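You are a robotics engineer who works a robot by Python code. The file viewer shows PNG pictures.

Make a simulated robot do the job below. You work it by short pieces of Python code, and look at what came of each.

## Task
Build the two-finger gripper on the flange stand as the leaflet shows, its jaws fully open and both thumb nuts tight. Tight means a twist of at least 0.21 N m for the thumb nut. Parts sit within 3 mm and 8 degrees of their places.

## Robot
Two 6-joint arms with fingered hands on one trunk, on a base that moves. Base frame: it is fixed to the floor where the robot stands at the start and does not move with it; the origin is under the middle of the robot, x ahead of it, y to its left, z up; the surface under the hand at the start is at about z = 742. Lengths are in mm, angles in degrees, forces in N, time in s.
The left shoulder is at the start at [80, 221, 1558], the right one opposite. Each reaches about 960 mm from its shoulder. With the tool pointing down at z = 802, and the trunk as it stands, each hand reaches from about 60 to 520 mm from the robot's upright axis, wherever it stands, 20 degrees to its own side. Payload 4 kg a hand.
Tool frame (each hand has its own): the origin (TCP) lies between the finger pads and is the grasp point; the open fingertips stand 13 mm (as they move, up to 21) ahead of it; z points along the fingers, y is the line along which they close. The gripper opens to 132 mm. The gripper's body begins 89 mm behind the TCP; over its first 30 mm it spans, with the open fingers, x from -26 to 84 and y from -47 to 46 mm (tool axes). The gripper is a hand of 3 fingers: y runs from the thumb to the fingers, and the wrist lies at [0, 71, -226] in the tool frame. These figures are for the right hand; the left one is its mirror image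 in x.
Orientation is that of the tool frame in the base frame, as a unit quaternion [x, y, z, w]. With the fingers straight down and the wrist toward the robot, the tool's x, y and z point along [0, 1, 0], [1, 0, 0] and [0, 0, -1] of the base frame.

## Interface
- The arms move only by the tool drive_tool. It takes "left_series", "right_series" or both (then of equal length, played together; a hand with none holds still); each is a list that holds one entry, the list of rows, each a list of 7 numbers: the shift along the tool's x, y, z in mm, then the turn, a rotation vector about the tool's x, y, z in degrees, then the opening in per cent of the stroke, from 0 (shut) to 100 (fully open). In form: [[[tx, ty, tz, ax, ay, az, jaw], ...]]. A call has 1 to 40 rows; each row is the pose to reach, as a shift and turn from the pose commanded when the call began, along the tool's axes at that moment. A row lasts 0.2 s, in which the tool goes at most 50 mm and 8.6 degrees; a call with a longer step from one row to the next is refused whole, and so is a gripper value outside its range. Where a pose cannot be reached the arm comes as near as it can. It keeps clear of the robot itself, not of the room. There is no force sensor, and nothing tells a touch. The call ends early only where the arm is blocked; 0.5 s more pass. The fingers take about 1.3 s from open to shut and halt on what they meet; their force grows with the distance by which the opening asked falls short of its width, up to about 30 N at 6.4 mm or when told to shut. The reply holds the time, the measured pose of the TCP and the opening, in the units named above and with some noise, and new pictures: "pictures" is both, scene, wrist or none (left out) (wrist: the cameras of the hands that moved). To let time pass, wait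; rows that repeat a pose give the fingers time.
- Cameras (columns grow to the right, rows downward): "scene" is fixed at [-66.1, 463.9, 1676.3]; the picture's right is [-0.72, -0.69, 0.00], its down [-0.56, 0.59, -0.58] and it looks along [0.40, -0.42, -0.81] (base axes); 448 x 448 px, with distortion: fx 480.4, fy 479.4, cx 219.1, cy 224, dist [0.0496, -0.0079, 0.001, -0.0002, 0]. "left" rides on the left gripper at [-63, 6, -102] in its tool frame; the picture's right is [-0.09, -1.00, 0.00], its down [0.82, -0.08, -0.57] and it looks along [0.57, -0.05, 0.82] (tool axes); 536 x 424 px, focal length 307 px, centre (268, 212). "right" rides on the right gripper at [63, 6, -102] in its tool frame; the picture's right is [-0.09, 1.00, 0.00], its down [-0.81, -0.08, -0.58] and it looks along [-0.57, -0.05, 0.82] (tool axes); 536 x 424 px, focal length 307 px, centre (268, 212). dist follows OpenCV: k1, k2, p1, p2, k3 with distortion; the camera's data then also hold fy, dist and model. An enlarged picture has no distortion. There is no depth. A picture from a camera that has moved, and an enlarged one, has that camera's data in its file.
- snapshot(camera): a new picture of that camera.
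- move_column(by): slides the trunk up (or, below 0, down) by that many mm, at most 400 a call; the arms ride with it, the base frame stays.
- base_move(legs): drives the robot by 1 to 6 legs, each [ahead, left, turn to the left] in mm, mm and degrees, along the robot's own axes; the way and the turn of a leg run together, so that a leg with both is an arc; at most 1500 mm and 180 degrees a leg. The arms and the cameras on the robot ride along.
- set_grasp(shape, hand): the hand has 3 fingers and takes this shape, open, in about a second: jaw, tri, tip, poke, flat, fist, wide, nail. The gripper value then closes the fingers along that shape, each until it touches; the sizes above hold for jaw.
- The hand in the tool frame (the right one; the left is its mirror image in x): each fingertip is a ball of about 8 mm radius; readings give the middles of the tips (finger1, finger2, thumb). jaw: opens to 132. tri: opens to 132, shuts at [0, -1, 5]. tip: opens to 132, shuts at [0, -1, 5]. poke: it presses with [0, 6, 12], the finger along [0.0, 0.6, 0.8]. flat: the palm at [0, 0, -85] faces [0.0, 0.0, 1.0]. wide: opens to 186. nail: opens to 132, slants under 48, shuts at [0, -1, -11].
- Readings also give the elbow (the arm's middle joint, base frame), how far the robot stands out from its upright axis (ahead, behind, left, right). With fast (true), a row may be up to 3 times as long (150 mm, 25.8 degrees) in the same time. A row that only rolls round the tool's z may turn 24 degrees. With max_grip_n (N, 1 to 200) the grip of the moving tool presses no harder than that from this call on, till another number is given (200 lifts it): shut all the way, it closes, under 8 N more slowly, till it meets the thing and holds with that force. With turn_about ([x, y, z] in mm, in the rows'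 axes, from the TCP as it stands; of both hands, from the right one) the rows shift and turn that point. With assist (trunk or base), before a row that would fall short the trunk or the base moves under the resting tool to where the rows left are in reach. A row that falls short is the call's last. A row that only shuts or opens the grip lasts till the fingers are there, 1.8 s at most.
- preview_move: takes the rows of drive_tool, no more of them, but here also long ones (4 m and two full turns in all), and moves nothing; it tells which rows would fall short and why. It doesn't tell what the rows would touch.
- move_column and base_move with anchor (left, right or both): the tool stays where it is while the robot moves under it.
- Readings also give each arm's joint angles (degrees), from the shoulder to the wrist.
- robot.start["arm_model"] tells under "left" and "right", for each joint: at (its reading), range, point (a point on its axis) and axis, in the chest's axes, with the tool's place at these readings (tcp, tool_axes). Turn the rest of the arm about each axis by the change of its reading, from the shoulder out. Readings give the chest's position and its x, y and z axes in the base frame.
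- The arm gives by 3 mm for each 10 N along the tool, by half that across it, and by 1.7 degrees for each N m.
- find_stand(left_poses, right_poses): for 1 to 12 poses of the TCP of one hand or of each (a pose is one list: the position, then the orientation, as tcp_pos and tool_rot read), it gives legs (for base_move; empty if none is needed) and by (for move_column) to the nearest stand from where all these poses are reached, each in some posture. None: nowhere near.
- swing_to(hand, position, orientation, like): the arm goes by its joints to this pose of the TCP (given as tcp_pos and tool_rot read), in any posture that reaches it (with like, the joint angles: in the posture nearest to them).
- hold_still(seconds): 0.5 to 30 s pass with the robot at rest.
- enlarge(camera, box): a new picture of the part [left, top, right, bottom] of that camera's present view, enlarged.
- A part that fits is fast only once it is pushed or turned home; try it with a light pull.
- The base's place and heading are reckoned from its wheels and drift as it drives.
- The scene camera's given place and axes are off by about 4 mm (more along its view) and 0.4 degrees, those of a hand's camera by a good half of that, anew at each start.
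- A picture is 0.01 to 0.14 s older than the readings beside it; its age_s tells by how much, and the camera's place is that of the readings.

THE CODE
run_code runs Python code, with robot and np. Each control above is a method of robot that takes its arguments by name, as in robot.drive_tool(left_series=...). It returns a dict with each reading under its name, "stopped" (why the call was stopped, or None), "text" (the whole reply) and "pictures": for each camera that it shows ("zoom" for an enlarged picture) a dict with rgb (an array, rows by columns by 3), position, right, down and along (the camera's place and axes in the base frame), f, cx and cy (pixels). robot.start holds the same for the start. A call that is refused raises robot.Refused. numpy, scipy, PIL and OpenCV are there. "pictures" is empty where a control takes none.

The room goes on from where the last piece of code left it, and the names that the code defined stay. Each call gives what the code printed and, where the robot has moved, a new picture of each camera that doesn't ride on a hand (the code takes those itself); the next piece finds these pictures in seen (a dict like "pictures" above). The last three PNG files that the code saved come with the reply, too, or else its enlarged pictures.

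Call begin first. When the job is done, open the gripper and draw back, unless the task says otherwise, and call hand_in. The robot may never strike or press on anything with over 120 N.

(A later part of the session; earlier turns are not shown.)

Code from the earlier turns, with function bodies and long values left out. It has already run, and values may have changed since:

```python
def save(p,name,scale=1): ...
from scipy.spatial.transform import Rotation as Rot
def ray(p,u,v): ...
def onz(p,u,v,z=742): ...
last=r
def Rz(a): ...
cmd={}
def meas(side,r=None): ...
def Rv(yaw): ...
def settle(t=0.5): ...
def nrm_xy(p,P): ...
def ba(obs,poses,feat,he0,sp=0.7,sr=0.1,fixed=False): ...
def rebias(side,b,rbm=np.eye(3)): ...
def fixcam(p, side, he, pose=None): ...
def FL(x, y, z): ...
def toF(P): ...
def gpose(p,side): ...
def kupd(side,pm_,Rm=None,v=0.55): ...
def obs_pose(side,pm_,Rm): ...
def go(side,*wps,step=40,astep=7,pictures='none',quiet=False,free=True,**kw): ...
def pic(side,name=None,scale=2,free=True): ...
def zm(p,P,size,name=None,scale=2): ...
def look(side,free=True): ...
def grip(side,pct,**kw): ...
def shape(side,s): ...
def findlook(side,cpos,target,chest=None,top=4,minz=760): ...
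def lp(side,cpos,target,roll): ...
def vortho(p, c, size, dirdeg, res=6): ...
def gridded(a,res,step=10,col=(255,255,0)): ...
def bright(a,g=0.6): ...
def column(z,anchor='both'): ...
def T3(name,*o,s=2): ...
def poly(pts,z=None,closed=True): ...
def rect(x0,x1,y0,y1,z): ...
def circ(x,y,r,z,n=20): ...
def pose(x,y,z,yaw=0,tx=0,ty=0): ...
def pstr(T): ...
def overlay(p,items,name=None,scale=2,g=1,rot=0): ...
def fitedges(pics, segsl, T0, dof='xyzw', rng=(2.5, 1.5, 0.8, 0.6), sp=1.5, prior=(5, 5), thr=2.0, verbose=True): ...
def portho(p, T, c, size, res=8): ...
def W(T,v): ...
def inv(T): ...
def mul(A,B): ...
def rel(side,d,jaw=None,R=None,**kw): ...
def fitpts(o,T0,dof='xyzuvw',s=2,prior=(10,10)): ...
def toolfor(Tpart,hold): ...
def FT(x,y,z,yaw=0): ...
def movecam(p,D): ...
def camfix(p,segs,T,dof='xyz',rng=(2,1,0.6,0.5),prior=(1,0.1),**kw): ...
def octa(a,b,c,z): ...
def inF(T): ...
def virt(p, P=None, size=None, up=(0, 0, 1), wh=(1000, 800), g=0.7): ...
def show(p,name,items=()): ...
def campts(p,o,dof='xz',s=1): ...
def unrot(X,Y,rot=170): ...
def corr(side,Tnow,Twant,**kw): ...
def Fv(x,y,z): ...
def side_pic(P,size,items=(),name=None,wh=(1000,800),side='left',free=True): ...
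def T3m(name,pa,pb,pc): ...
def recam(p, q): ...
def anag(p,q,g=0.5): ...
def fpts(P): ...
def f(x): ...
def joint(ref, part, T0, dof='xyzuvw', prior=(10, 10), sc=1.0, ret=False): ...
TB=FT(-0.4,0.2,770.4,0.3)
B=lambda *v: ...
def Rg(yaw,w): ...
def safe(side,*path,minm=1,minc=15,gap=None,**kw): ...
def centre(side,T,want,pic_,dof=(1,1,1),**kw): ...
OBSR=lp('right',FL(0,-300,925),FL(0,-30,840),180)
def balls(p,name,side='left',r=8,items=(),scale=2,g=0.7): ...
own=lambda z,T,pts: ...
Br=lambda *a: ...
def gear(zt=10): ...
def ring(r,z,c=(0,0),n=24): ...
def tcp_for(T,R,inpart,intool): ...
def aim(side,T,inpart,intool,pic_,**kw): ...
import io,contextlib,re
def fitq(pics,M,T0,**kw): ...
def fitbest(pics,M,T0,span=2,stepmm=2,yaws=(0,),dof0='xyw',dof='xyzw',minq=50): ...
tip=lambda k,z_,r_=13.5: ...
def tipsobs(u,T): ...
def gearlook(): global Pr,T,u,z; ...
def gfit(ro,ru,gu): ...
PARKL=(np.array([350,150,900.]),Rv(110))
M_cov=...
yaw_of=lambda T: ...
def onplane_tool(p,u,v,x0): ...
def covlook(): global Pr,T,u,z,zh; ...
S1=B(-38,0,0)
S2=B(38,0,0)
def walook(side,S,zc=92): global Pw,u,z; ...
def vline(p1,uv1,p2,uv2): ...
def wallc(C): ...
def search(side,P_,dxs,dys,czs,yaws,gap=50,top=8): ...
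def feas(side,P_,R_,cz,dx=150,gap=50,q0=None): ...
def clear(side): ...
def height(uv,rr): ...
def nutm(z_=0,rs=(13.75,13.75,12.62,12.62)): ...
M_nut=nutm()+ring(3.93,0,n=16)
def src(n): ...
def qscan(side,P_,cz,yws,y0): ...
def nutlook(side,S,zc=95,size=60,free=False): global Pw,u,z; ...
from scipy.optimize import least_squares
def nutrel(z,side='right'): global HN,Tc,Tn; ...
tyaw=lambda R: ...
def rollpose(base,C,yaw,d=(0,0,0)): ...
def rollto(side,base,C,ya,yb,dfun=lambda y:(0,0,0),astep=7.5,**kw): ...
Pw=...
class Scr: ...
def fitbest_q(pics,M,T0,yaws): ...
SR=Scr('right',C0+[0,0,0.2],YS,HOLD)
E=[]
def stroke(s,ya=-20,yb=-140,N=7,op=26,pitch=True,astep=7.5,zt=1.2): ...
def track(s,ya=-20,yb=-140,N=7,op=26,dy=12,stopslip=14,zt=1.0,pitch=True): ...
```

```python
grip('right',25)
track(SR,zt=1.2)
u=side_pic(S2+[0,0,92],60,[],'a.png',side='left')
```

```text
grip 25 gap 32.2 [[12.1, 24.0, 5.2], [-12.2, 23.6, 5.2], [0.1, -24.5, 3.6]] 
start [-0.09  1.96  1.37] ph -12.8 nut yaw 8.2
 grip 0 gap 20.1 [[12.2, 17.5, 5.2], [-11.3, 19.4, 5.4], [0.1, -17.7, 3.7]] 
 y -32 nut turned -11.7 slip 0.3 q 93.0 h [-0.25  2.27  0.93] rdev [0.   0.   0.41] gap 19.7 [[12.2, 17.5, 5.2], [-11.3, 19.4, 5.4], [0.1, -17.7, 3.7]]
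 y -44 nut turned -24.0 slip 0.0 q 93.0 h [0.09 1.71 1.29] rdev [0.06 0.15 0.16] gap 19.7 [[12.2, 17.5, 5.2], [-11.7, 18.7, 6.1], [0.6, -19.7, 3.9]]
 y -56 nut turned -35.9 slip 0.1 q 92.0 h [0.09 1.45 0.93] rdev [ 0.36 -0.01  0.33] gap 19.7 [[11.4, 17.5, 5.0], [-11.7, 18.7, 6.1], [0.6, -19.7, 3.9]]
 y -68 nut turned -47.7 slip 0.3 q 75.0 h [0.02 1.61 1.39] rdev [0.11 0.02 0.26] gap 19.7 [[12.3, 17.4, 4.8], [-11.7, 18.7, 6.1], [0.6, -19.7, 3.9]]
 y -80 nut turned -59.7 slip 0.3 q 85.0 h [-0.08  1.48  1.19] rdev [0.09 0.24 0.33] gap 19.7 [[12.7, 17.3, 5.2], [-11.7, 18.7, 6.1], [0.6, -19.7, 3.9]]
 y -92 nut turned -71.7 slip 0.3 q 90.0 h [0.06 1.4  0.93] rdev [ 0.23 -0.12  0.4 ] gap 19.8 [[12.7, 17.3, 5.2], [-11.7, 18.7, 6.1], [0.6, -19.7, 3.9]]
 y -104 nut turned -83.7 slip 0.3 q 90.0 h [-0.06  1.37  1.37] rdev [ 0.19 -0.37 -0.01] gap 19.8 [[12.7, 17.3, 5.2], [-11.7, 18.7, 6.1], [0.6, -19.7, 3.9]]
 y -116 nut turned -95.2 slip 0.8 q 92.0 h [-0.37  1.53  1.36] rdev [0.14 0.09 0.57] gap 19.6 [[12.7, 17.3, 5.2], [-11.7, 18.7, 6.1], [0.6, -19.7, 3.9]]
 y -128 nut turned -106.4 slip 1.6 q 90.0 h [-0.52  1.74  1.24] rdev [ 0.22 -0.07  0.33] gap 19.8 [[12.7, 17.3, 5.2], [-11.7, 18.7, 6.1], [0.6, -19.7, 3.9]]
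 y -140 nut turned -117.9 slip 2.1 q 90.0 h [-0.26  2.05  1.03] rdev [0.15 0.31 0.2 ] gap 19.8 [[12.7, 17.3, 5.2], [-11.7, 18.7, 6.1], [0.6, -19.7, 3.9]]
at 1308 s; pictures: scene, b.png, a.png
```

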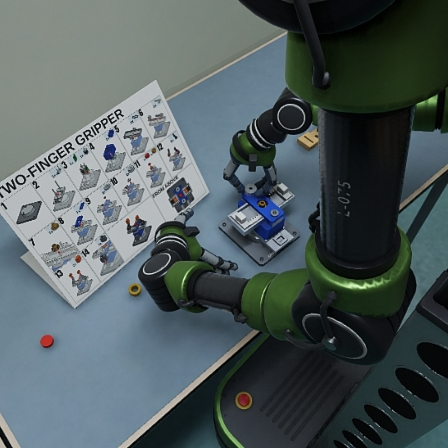

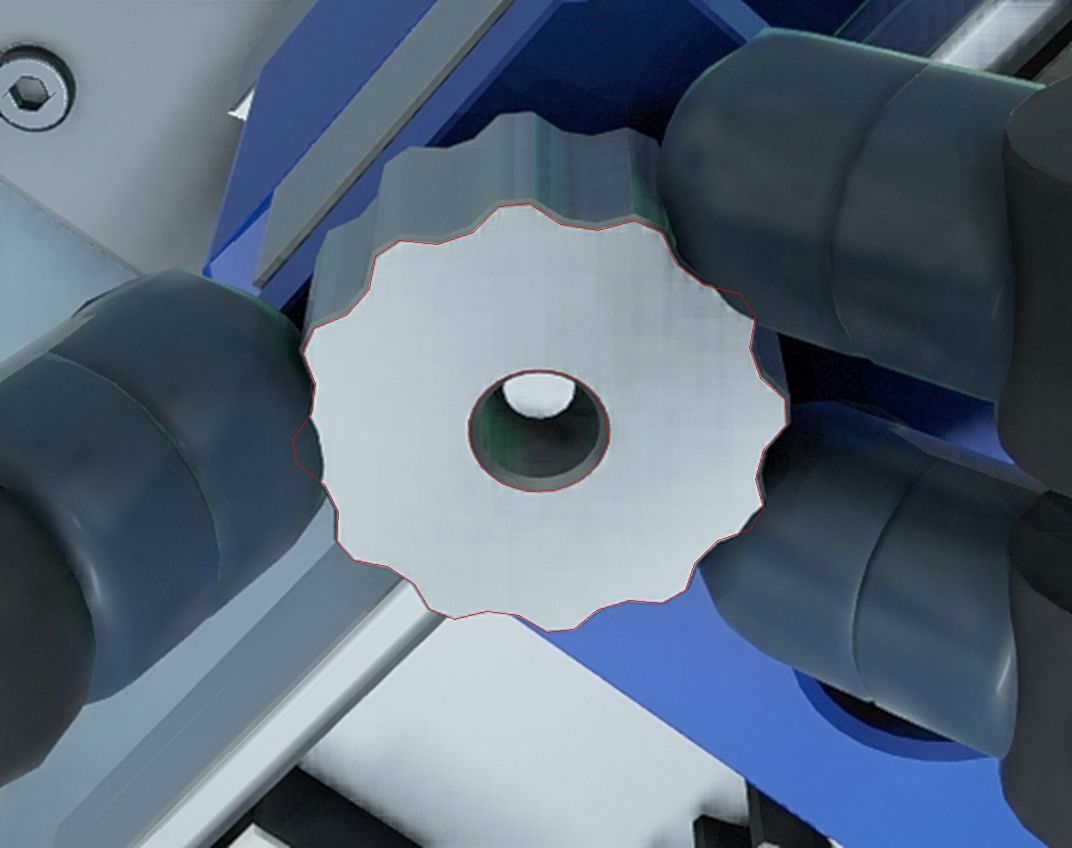

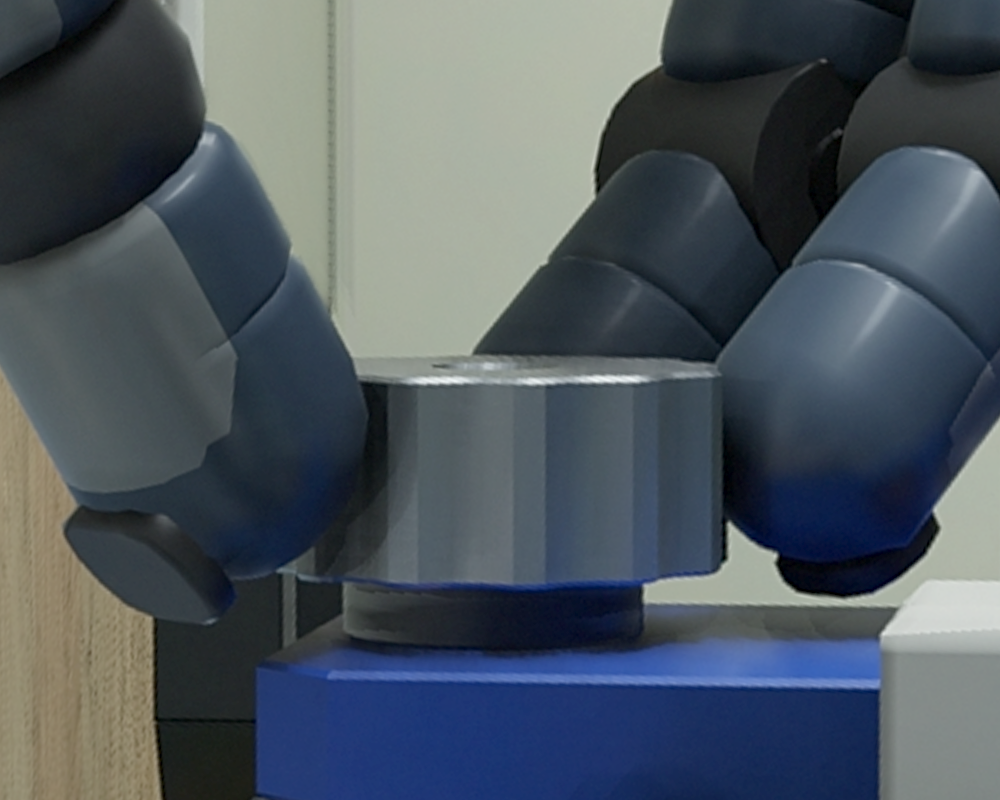

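```python
grip('right',25)
track(SR,ya=-50,zt=1.2,dy=8,pitch=False,stopslip=12)
u=side_pic(S2+[0,0,92],60,[],'a.png',side='left')
```

```text
grip 25 gap 32.2 [[11.8, 24.6, 6.1], [-11.8, 24.6, 5.7], [0.2, -25.2, 4.3]] 
start [-0.44  1.65  1.21] ph -14.9 nut yaw 10.2
 grip 0 gap 20.6 [[11.9, 17.1, 5.9], [-11.6, 18.3, 4.9], [0.0, -19.9, 3.6]] 
 y -58 nut turned -4.6 slip 3.4 q 85.0 h [-0.    1.51  0.95] rdev [0.   0.   0.05] gap 20.8 [[11.9, 17.1, 5.9], [-11.6, 18.3, 4.9], [0.0, -19.9, 3.6]]
 y -66 nut turned -12.0 slip 4.0 q 76.0 h [-0.32  1.46  1.53] rdev [0.06 0.25 0.01] gap 20.8 [[11.9, 17.1, 5.9], [-11.6, 18.3, 4.9], [0.0, -19.9, 3.6]]
 y -74 nut turned -18.6 slip 5.4 q 82.0 h [-0.58  1.27  1.61] rdev [0.34 0.05 0.44] gap 20.7 [[11.9, 17.1, 5.9], [-11.6, 18.3, 4.9], [0.0, -19.9, 3.6]]
 y -82 nut turned -19.6 slip 12.4 q 78.0 h [-0.6   0.71  2.61] rdev [-0.11 -0.01  0.49] gap 20.5 [[11.9, 17.1, 5.9], [-11.8, 16.9, 5.0], [0.7, -19.7, 4.2]]
at 1321 s; pictures: scene, b.png, a.png
```

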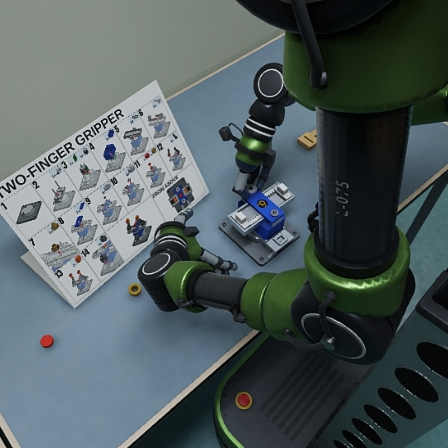

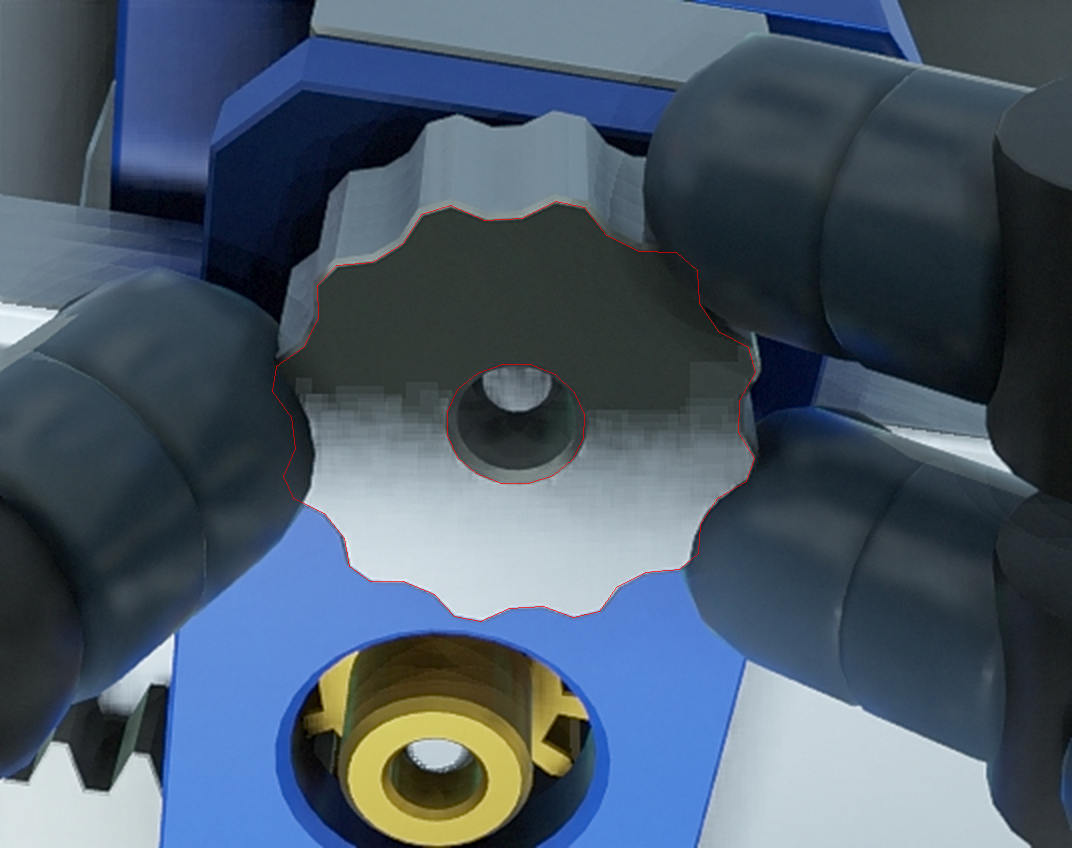

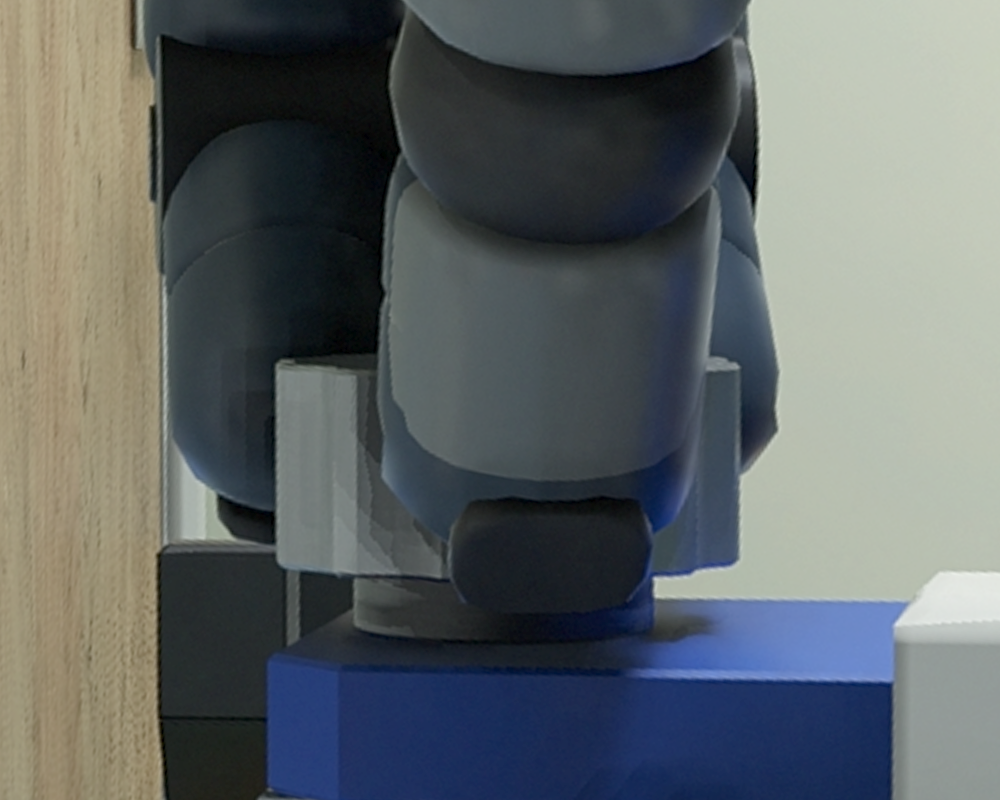

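```python
P1=look('right',False); r1=meas('right')
grip('right',25)
P2=look('right',False); r2=meas('right')
print(np.degrees(Rot.from_matrix(r2[1]@r1[1].T).as_rotvec()), r2[0]-r1[0], last['right_joint angles'])
save(P1,'b.png',2); save(P2,'c.png',2)
u=side_pic(S2+[0,0,92],60,[],'a.png',side='left')
```

```text
grip 25 gap 31.4 [[12.5, 24.3, 6.7], [-11.4, 24.0, 5.6], [0.6, -25.7, 3.9]] 
[0. 0. 0.] [-0.7  1.2 -0.6] [-16.8, -11.6, 0.0, 88.9, 41.1, -74.9, 88.1]
at 1324 s; pictures: scene, b.png, c.png, a.png
```

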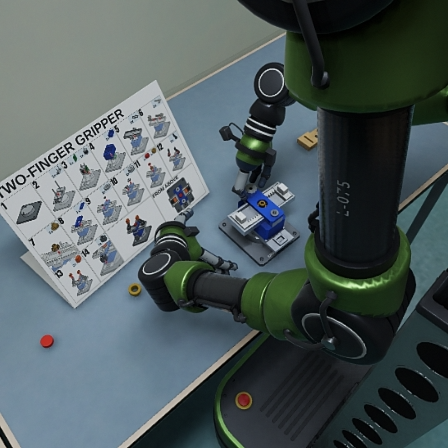

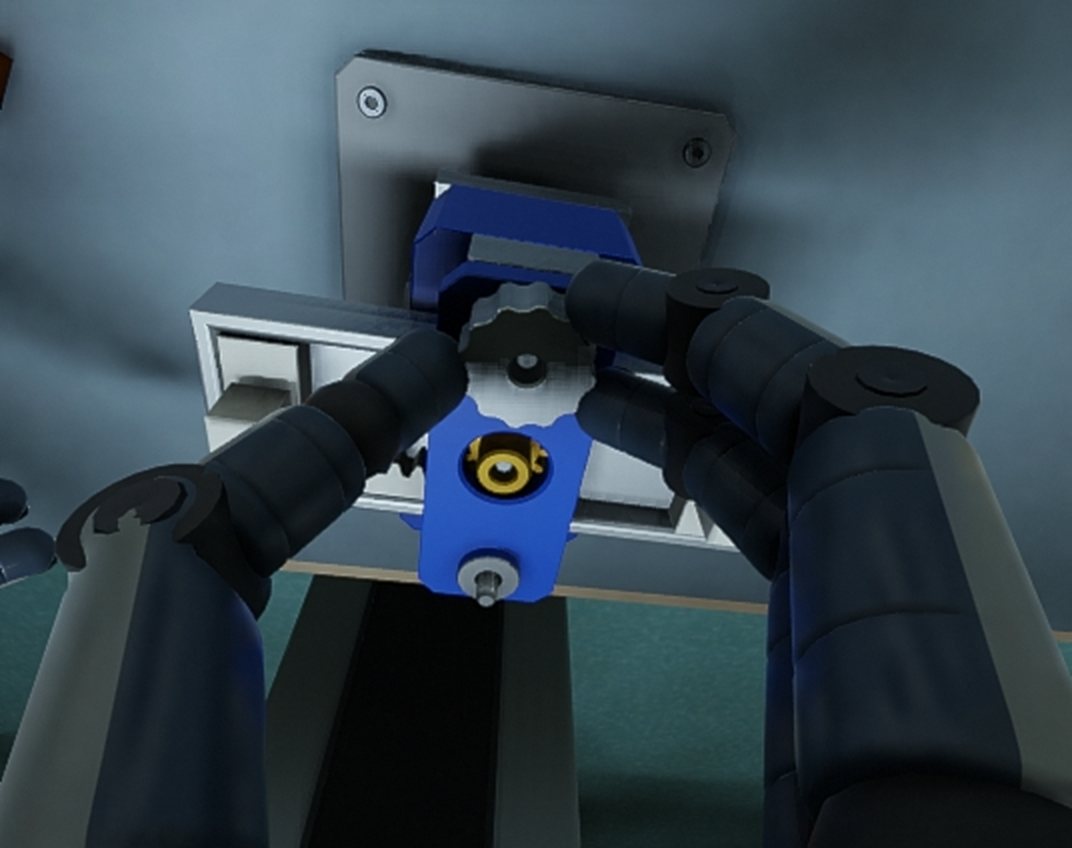

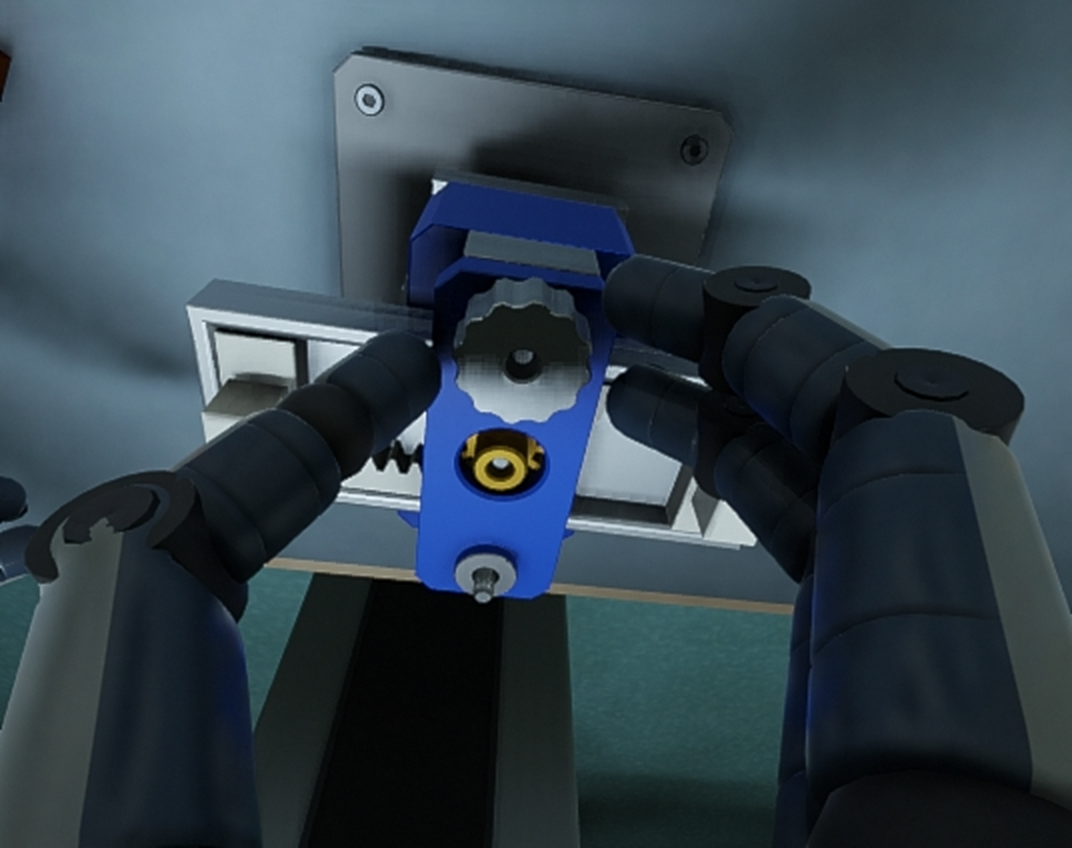

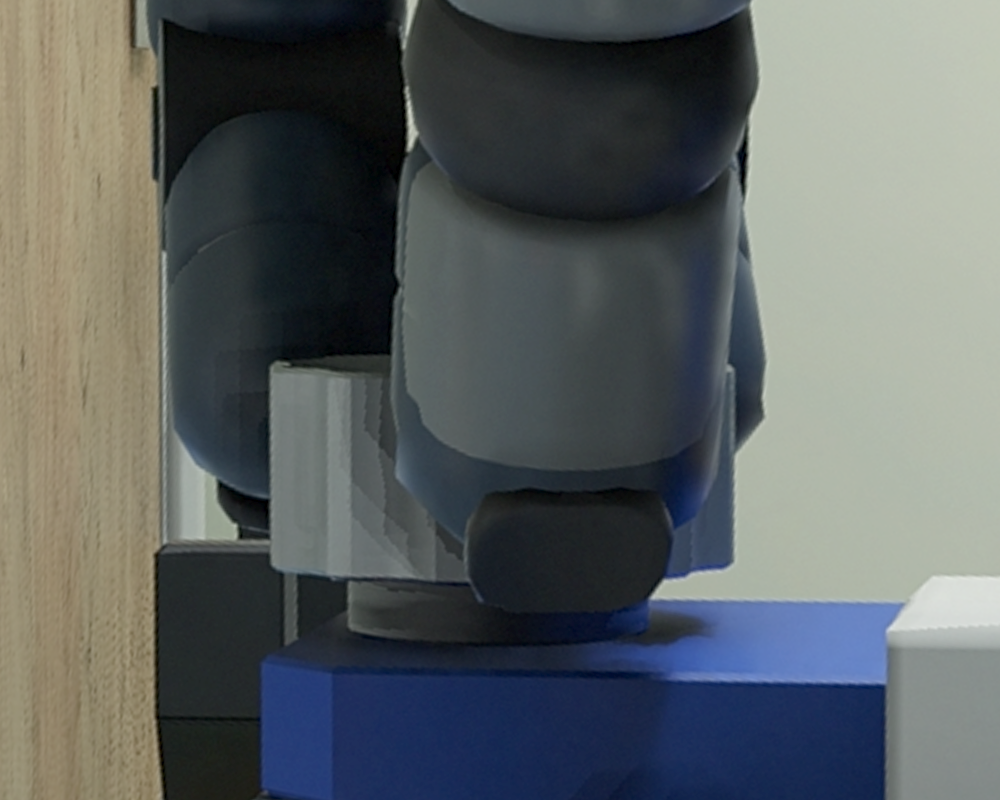

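```python
from scipy.ndimage import gaussian_filter, map_coordinates
def springback(Pa,Pb,regs,verbose=True):
    hp=lambda p:(lambda g:gaussian_filter(g,0.9)-gaussian_filter(g,3))(np.log(p['rgb'].astype(float).mean(2)+12))
    A,Bm=hp(Pa),hp(Pb); gy,gx=np.gradient(A); G=np.hypot(gx,gy)
    X=[];V=[]
    for (x0,y0,x1,y1),(ax,val) in regs:
        for v in range(int(y0/2),int(y1/2)):
            for u_ in range(int(x0/2),int(x1/2)):
                if G[v,u_]>0.012:
                    o,d=ray(Pa,u_+.5,v+.5); X.append(o+d*(val-o[ax])/d[ax]); V.append(A[v,u_])
    X=np.array(X);V=np.array(V); Xt=(X-Pa['tool'][0])@Pa['tool'][1]
    Rc=np.array([Pa['right'],Pa['down'],Pa['along']])
    def res(x):
        Y=Rot.from_rotvec(np.radians(x[3:])).inv().apply(Xt-x[:3]); Wd=Y@Pa['tool'][1].T+Pa['tool'][0]
        c=(Wd-Pa['position'])@Rc.T; uu=c[:,0]/c[:,2]*Pa['f']+Pa['cx']-.5; vv=c[:,1]/c[:,2]*Pa['f']+Pa['cy']-.5
        return np.r_[(map_coordinates(Bm,[vv,uu],order=3,mode='nearest')-V)/0.02,x[:3]/2,x[3:]/1]
    o=least_squares(res,np.zeros(6),loss='soft_l1',diff_step=None,x_scale=[1,1,1,.2,.2,.2])
    J=o.jac; sd=np.sqrt(np.diag(np.linalg.inv(J.T@J))*np.mean(o.fun**2))*3
    if verbose: print('n',len(V),'tool shift',o.x[:3],'tool turn',o.x[3:],'sd',np.round(sd,3),'rms %.2f'%np.sqrt(np.mean(o.fun**2)),'-> torque %.2f Nm'%(o.x[5]/1.7))
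    return o.x
regs=[((325,40,745,165),(2,749.5)),((325,165,400,290),(2,749.5)),((660,165,745,255),(2,749.5)),((290,555,405,582),(2,741.5)),((570,582,755,620),(2,741.5)),((285,610,600,840),(0,30))]
print(P1.keys())
x=springback(P1,P2,regs)
P3=look('right',False); x=springback(P2,P3,regs)
```

```text
dict_keys(['position', 'right', 'down', 'along', 'f', 'cx', 'cy', 'age_s', 'rgb', 'tool', 'side'])
n 14798 tool shift [-0.61  0.75 -0.67] tool turn [ 0.04 -0.03  0.06] sd [0.04 0.05 0.09 0.02 0.02 0.01] rms 1.19 -> torque 0.04 Nm
n 14726 tool shift [ 0.01 -0.01 -0.04] tool turn [ 0.    0.01 -0.  ] sd [0.01 0.02 0.03 0.01 0.01 0.  ] rms 0.54 -> torque -0.00 Nm
at 1324 s; pictures: scene
```

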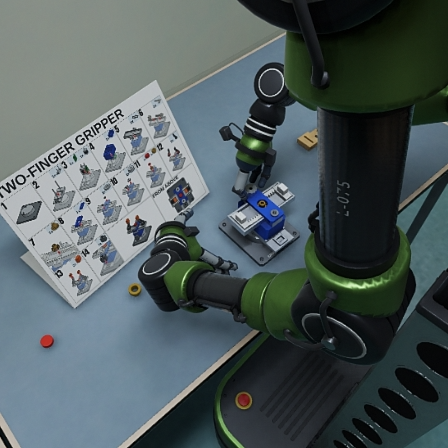

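```python
rel('right',(0,0,45),step=10,free=False)
safe('left',PARKL)
safe('right',((370,-190,905),Rv(-100)),gap=35); grip('right',100,max_grip_n=200)
safe('right',(OBSR[0]+[0,-10,25],OBSR[1]),OBSR)
grip('left',31,max_grip_n=8)
safe('left',((326,186,795),Rv(105)),gap=42,step=25)
Pl=look('left'); z=zm(Pl,np.array([325.,187,753.5]),70); save(z,'a.png',2)
```

```text
t=1326.3 right p=[350.1 -63.6 911.6] dev=[0.14 2.33 0.4 ] rdev=[-0.11 -0.01  0.49] gap=31.5 q=[-17, -13, 0, 98, 40, -80, 93] cz=1581.5
t=1328.8 left p=[350.4 149.1 901.6] dev=[ 0.4 -0.9  1.6] rdev=[-0.11 -0.02 -0.08] gap=131.7 q=[-1, -20, 0, 101, 40, -70, 101] cz=1581.5
t=1330.3 right p=[ 370.8 -190.   903. ] dev=[ 0.8  0.  -2. ] rdev=[0.12 0.1  0.13] gap=31.5 q=[8, -14, 0, 97, 40, -84, 86] cz=1581.5
 grip 100 gap 131.6 [[11.9, 73.9, 5.5], [-11.8, 72.4, 4.9], [-0.3, -73.9, 4.4]] 
t=1334.7 right p=[ 294.9 -253.   884.7] dev=[-0.59 -1.24  2.42] rdev=[ 0.12 -0.19  0.09] gap=131.5 q=[53, -20, 0, 89, 58, -75, 122] cz=1581.6
 grip 31 gap 41.2 [[-12.4, 28.1, 4.8], [11.7, 29.0, 3.9], [0.1, -28.9, 3.2]] 
t=1338.5 left p=[325.8 185.3 797.7] dev=[-0.2 -0.7  2.7] rdev=[-0.34 -0.04  0.17] gap=41.2 q=[8, -15, 0, 79, 45, -66, 77] cz=1581.6
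at 1339 s; pictures: scene, a.png
```

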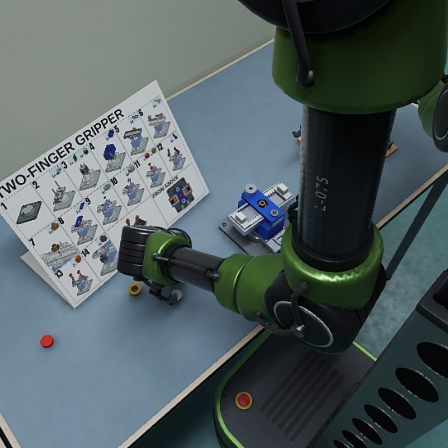

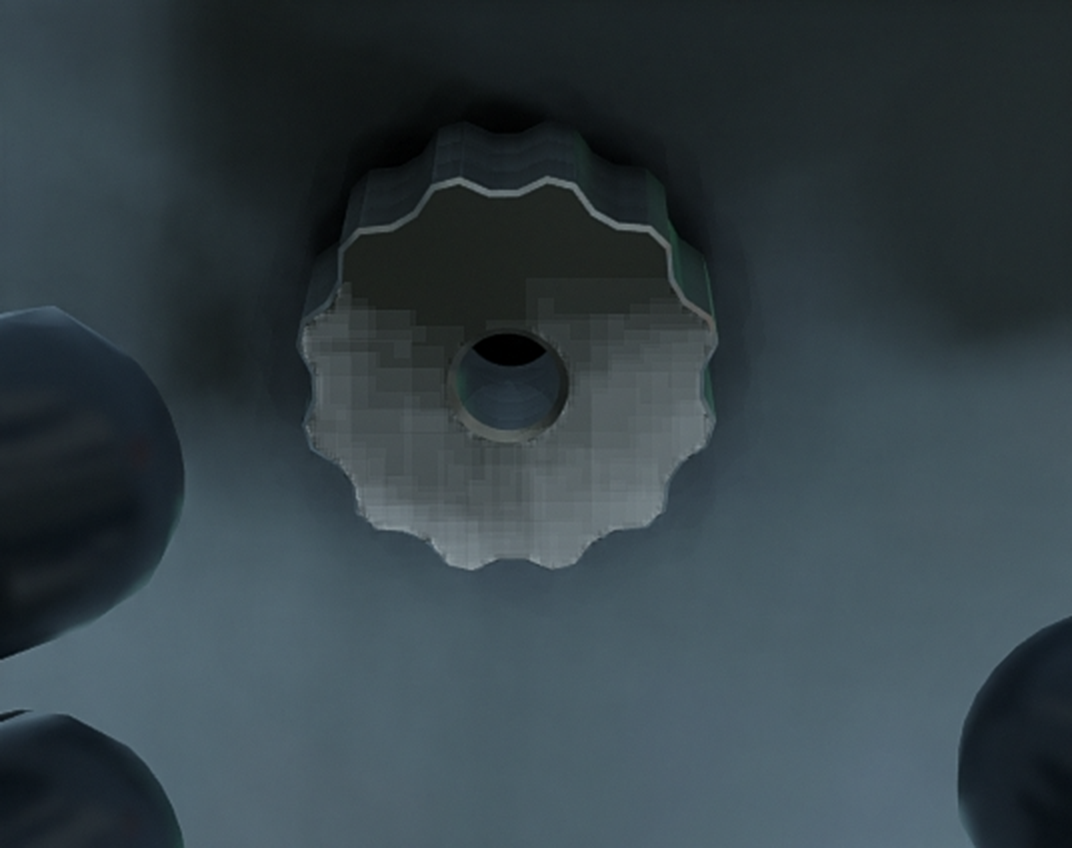

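```python
c_=onz(z,509/2,385/2,753.5); print(c_)
T=fitbest([z],M_nut,pose(*c_,0),span=0,yaws=range(0,30,4),dof0='xyw',dof='xyw')
ny=yaw_of(T); yw=ny+15; yw=yw+30*round((105-yw)/30); print(ny,yw)
Rn=Rv(yw)
safe('left',(tcp_for(T,Rn,(0,0,0),(-0.9,1.5,18)),Rn),step=12,gap=42)
for zt in (7,2.4):
    Pl=look('left'); z=zm(Pl,T[0],60); T=fitbest([z],M_nut,T,span=3,stepmm=1.5,dof0='xyw',dof='xyzw'); print(W(inv(Pl['tool']),T[0]))
    aim('left',T,(0,0,0),(-1.1,1.8,zt),Pl,step=4 if zt>5 else 2,free=zt>5)
Pl=look('left',False); z=zm(Pl,T[0],60); T=fitbest([z],M_nut,T,span=1.5,stepmm=1.5,dof0='xyw',dof='xyzw'); h=W(inv(Pl['tool']),T[0]); print(h)
assert np.linalg.norm(h-[-1.1,1.8,2.4])<1.8
grip('left',0,max_grip_n=8); settle(0.7)
rel('left',(0,0,12),step=3,free=False)
Pl=look('left'); z=zm(Pl,W(Pl['tool'],(-1,1.8,2.4)),60)
T=fitbest([z],M_nut,(W(Pl['tool'],(-1,1.8,2.4)),T[1]),span=1.5,stepmm=1.5,dof0='xyw',dof='xyzuvw'); HN=mul(inv(Pl['tool']),T); print(HN[0],last['left_fingertips'],last['left_finger_gap'])
balls(z,'a.png','left',items=[(M_nut,T)])
```

```text
[326.97 189.6  753.5 ]
best [326.83 189.6  753.5 ] yaw 6.02 tilt(x,y) -0.00,0.00 90.0
6.023211266561669 111.02321126656167
t=1340.0 left p=[327.5 187.7 769.3] dev=[ 0.98 -0.18 -2.2 ] rdev=[ 0.   0.  -0.4] gap=41.2 q=[8, -14, 0, 72, 47, -58, 77] cz=1581.5
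best [327.16 190.37 753.68] yaw 5.83 tilt(x,y) -0.00,0.00 96.0
[-0.92  2.41 16.95]
t=1341.6 left p=[326.9 188.3 760.6] dev=[ 0.15  0.01 -0.07] rdev=[-0.01  0.02 -0.29] gap=41.2 q=[8, -12, 0, 69, 48, -57, 75] cz=1581.5
best [327.52 189.1  754.04] yaw 5.98 tilt(x,y) -0.00,0.00 96.0
[-0.75  0.37  6.31]
t=1343.0 left p=[326.6 186.5 756.6] dev=[-0.53 -0.52  0.17] rdev=[-0.02  0.01 -0.23] gap=41.2 q=[8, -12, 0, 68, 49, -56, 74] cz=1581.5
best [326.79 190.14 753.5 ] yaw 5.68 tilt(x,y) -0.00,0.00 96.0
[-1.49  2.69  3.2 ]
 grip 0 gap 21.8 [[-11.8, 17.2, 5.2], [12.6, 16.6, 5.2], [-0.3, -19.6, 2.6]] 
t=1347.2 left p=[326.5 187.2 769.7] dev=[-0.63  0.18  1.27] rdev=[-0.02  0.01 -0.23] gap=21.9 q=[8, -13, 0, 71, 48, -58, 77] cz=1581.5
best [327.86 188.21 765.97] yaw 4.80 tilt(x,y) -0.99,0.27 78.0
[-1.03  0.89  2.58] [[-11.8, 17.2, 5.2], [12.6, 16.6, 5.2], [-0.3, -19.6, 2.6]] 21.9
at 1348 s; pictures: scene, a.png
```

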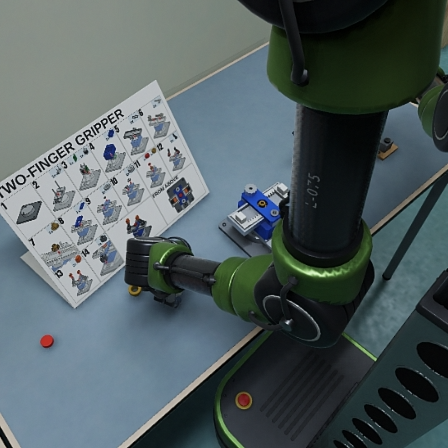

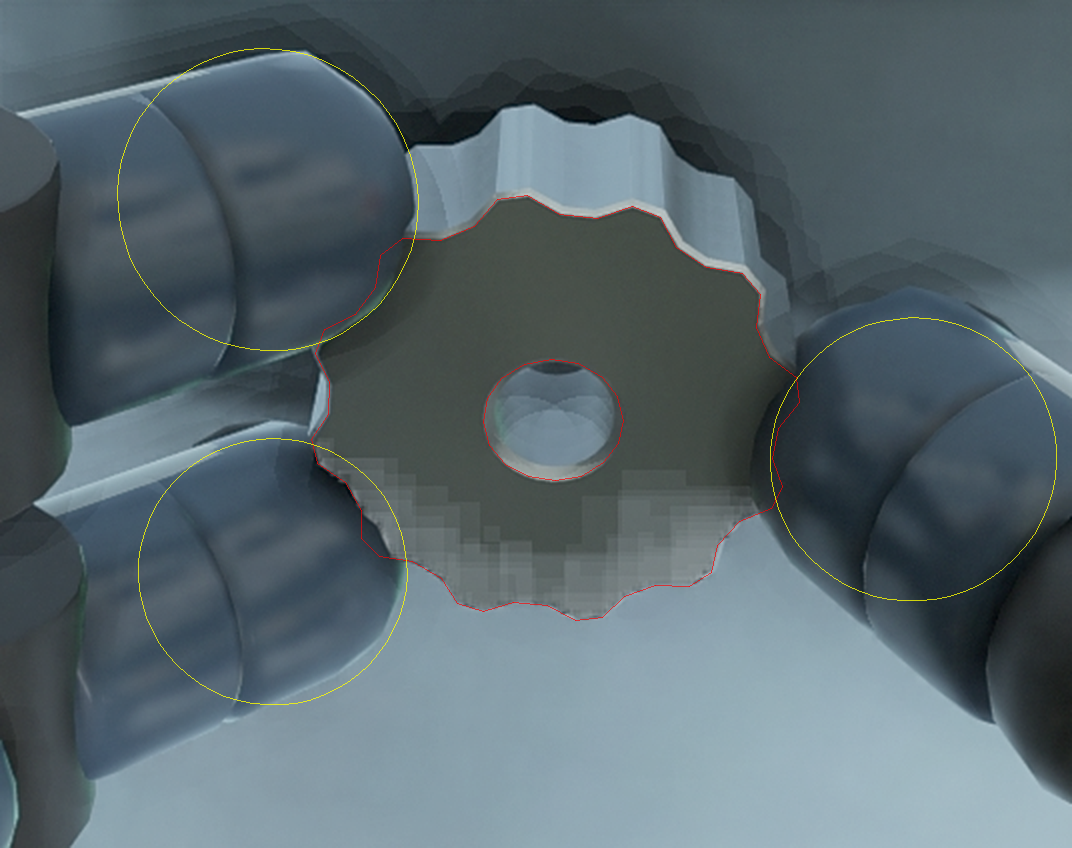

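```python
Tn=pose(*B(-38,0,90+12+22),yaw_of(T)+(85-yw))
Tt=toolfor(Tn,HN)
safe('left',((320,160,900),Rv(100)),(Tt[0]+[0,60,8],Tt[1]),Tt,step=20,gap=25)
nutlook('left',S1,104,size=70)
Tc=pose(310.3,-64.1,849.4,-5.5)
Tn=fitbest([z],M_nut,mul(Pw['tool'],HN),span=0,dof0='xyw',dof='xyzuvw'); HN=mul(inv(Pw['tool']),Tn); print(HN[0])
Tc=fitbest([z],M_cov,Tc,span=3,stepmm=1,yaws=(-0.7,0,0.7),dof0='xyw',dof='xyzw',minq=20)
print('nut bottom in cover',W(inv(Tc),W(Tn,(0,0,-12))))
overlay(z,[(M_nut,Tn),(M_cov,Tc)],'b.png',g=0.7)
```

```text
t=1352.2 left p=[270.6 -63.7 898.1] dev=[-1.3  -1.59  1.15] rdev=[-0.12 -0.31  0.18] gap=22.0 q=[-49, -13, 0, 95, 32, -57, 122] cz=1581.9
[[-11.8, 17.2, 5.2], [11.8, 15.9, 5.3], [-0.3, -19.6, 2.6]] 22.0
best [273.34 -62.01 896.29] yaw -20.61 tilt(x,y) -0.22,-1.72 75.0
[-1.92  0.93  1.35]
best [310.52 -62.19 847.48] yaw -4.77 tilt(x,y) -0.00,0.00 10.0
Traceback (most recent call last):
  File "code295", line 7, in <module>
    Tc=fitbest([z],M_cov,Tc,span=3,stepmm=1,yaws=(-0.7,0,0.7),dof0='xyw',dof='xyzw',minq=20)
  File "code176", line 15, in fitbest
    if q_<minq or abs(T[0][2]-T0[0][2])>3: raise RuntimeError('poor fit')
                                           ^^^^^^^^^^^^^^^^^^^^^^^^^^^^^^
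RuntimeError: poor fit
at 1353 s; pictures: scene, b.png, a.png
```

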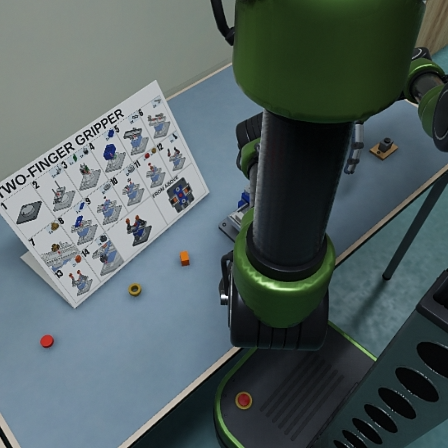

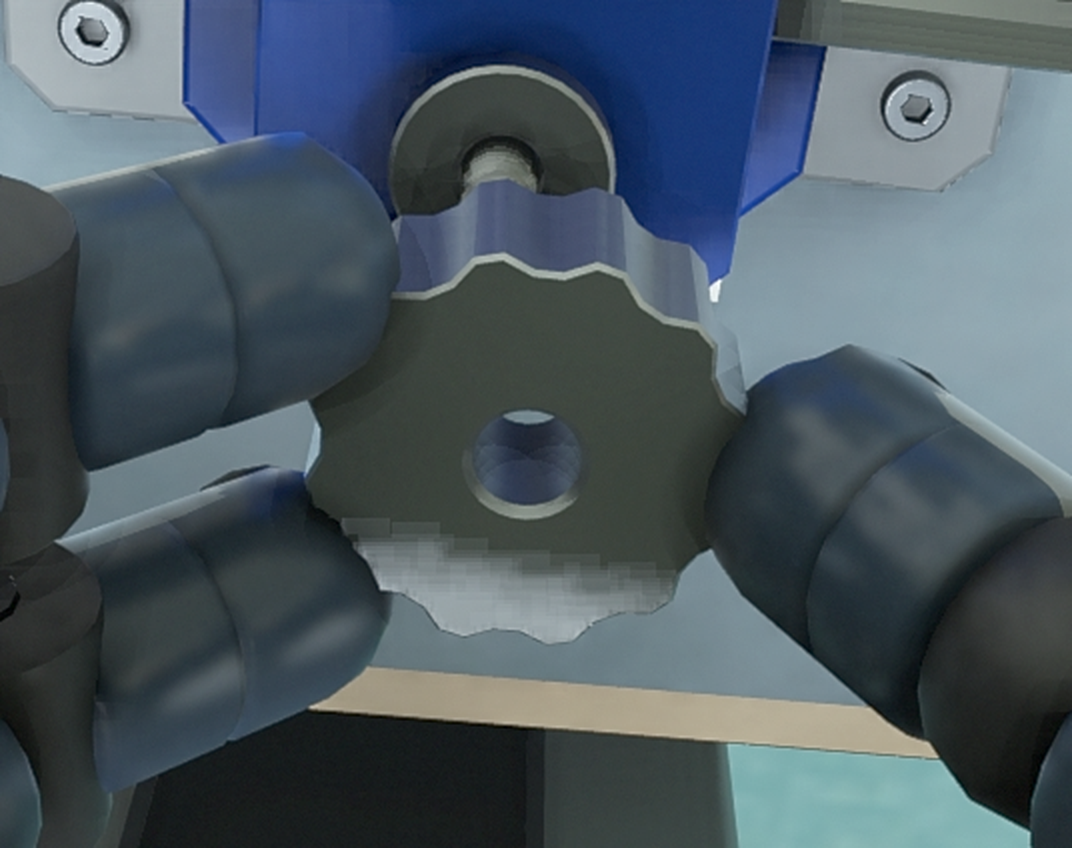

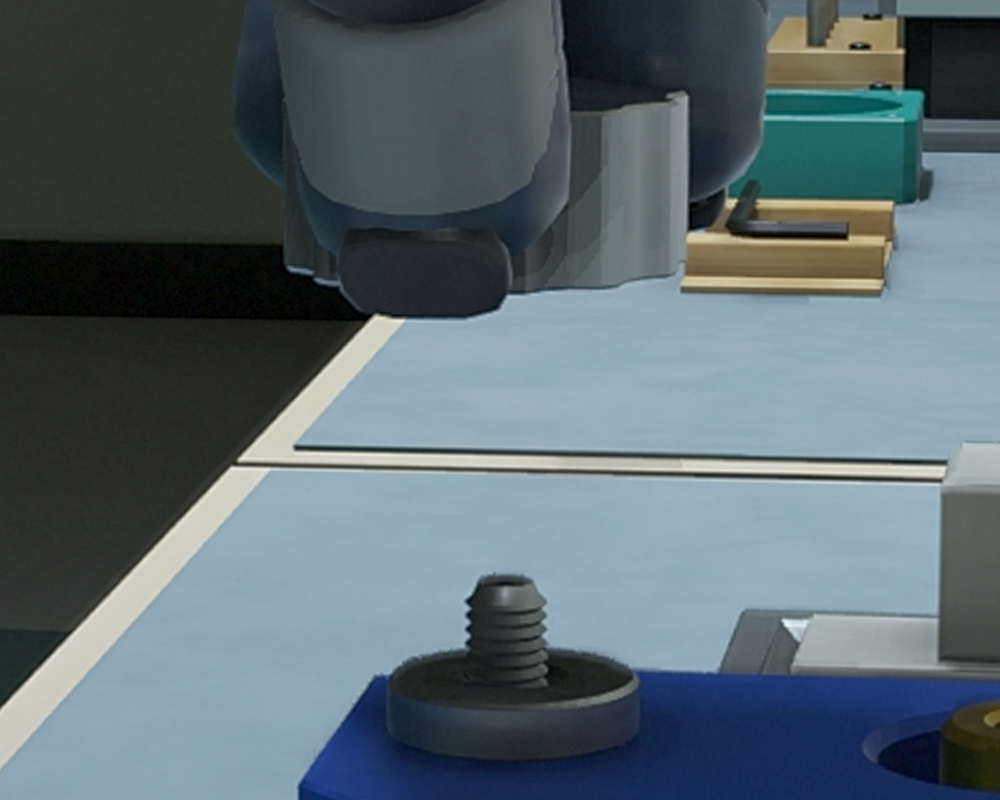

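```python
HN=(np.array([-1.03,0.89,2.58]),HN[1]); HN=mul(inv(Pl['tool']),T)
Tn=mul(Pw['tool'],HN); zn=Tn[0][2]
a_=onz(z,526/2,462/2,zn); b_=onz(z,501/2,172/2,zn-12-21.5-7.3); d_=TB[1].T@(b_-a_); print(a_,Tn[0],d_)
rel('left',TB[1]@np.array([1.4,d_[1],-14]),step=4,free=False)
nutlook('left',S1,98)
z=zm(Pw,W(Pw['tool'],(0,0,25)),110)
Tc=fitbest([z],M_cov,Tc,span=3,stepmm=1,yaws=(-0.7,0,0.7),dof0='xyw',dof='xyzw',minq=10)
Tn=mul(Pw['tool'],HN); print('nut bottom in cover',W(inv(Tc),W(Tn,(0,0,-12))))
overlay(z,[(M_nut,Tn),(M_cov,Tc)],'b.png',g=0.7)
```

```text
[272.83 -61.94 895.05] [272.46 -61.95 895.05] [  2.32   2.77 -40.8 ]
t=1354.3 left p=[273.3 -58.4 884.1] dev=[-0.22  1.06  1.15] rdev=[-0.11 -0.08  0.29] gap=22.0 q=[-48, -12, 0, 92, 34, -55, 119] cz=1581.9
[[-11.8, 17.2, 5.2], [11.8, 15.9, 5.3], [-0.3, -19.6, 2.6]] 22.0
best [311.65 -62.3  847.61] yaw -6.19 tilt(x,y) -0.00,0.00 30.0
nut bottom in cover [-36.57   0.11  19.29]
at 1355 s; pictures: scene, a.png, b.png
```

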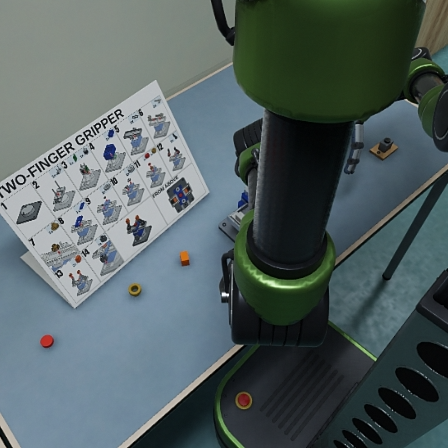

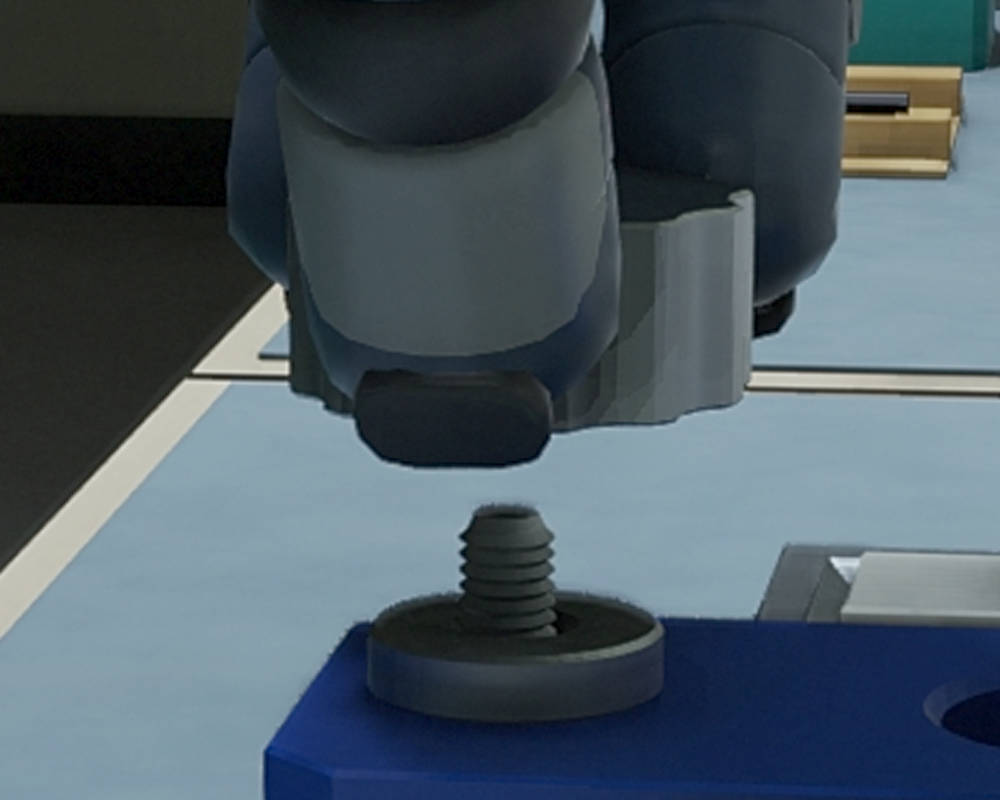

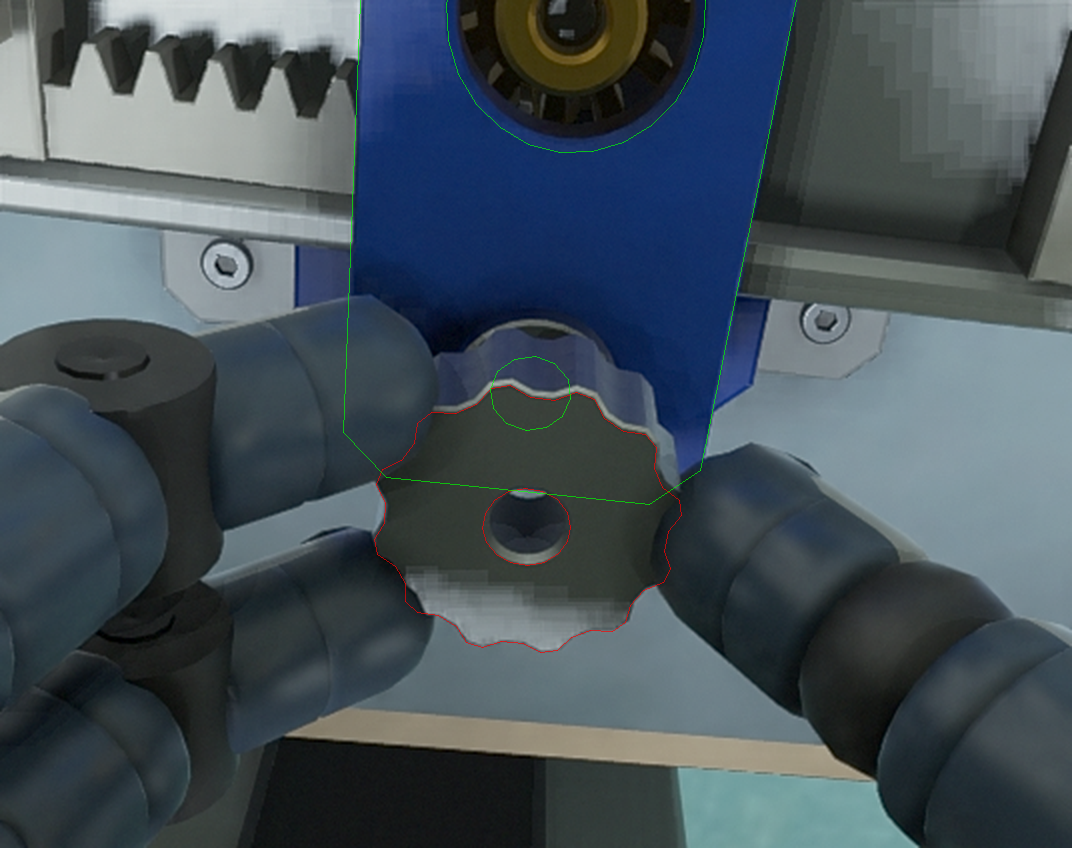

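```python
rel('left',TB[1]@np.array([-0.9,0,-6]),step=2,free=False)
nutlook('left',S1,95)
z=zm(Pw,W(Pw['tool'],(0,0,25)),110)
Tc=fitbest([z],M_cov,Tc,span=2,stepmm=1,dof0='xyw',dof='xyzw',minq=10)
Tn=mul(Pw['tool'],HN); print('nut bottom in cover',W(inv(Tc),W(Tn,(0,0,-12))))
overlay(z,[(M_nut,Tn),(M_cov,Tc)],'b.png',g=0.7)
```

```text
t=1356.5 left p=[272.8 -58.8 877.4] dev=[0.17 0.58 0.45] rdev=[-0.12 -0.31  0.18] gap=21.3 q=[-48, -12, 0, 91, 34, -54, 119] cz=1582.9
[[-11.8, 17.2, 5.2], [11.0, 16.5, 5.0], [-0.3, -19.6, 2.6]] 21.3
best [312.06 -62.59 847.57] yaw -6.19 tilt(x,y) -0.00,0.00 30.0
nut bottom in cover [-36.78  -0.01  14.13]
at 1358 s; pictures: scene, a.png, b.png
```

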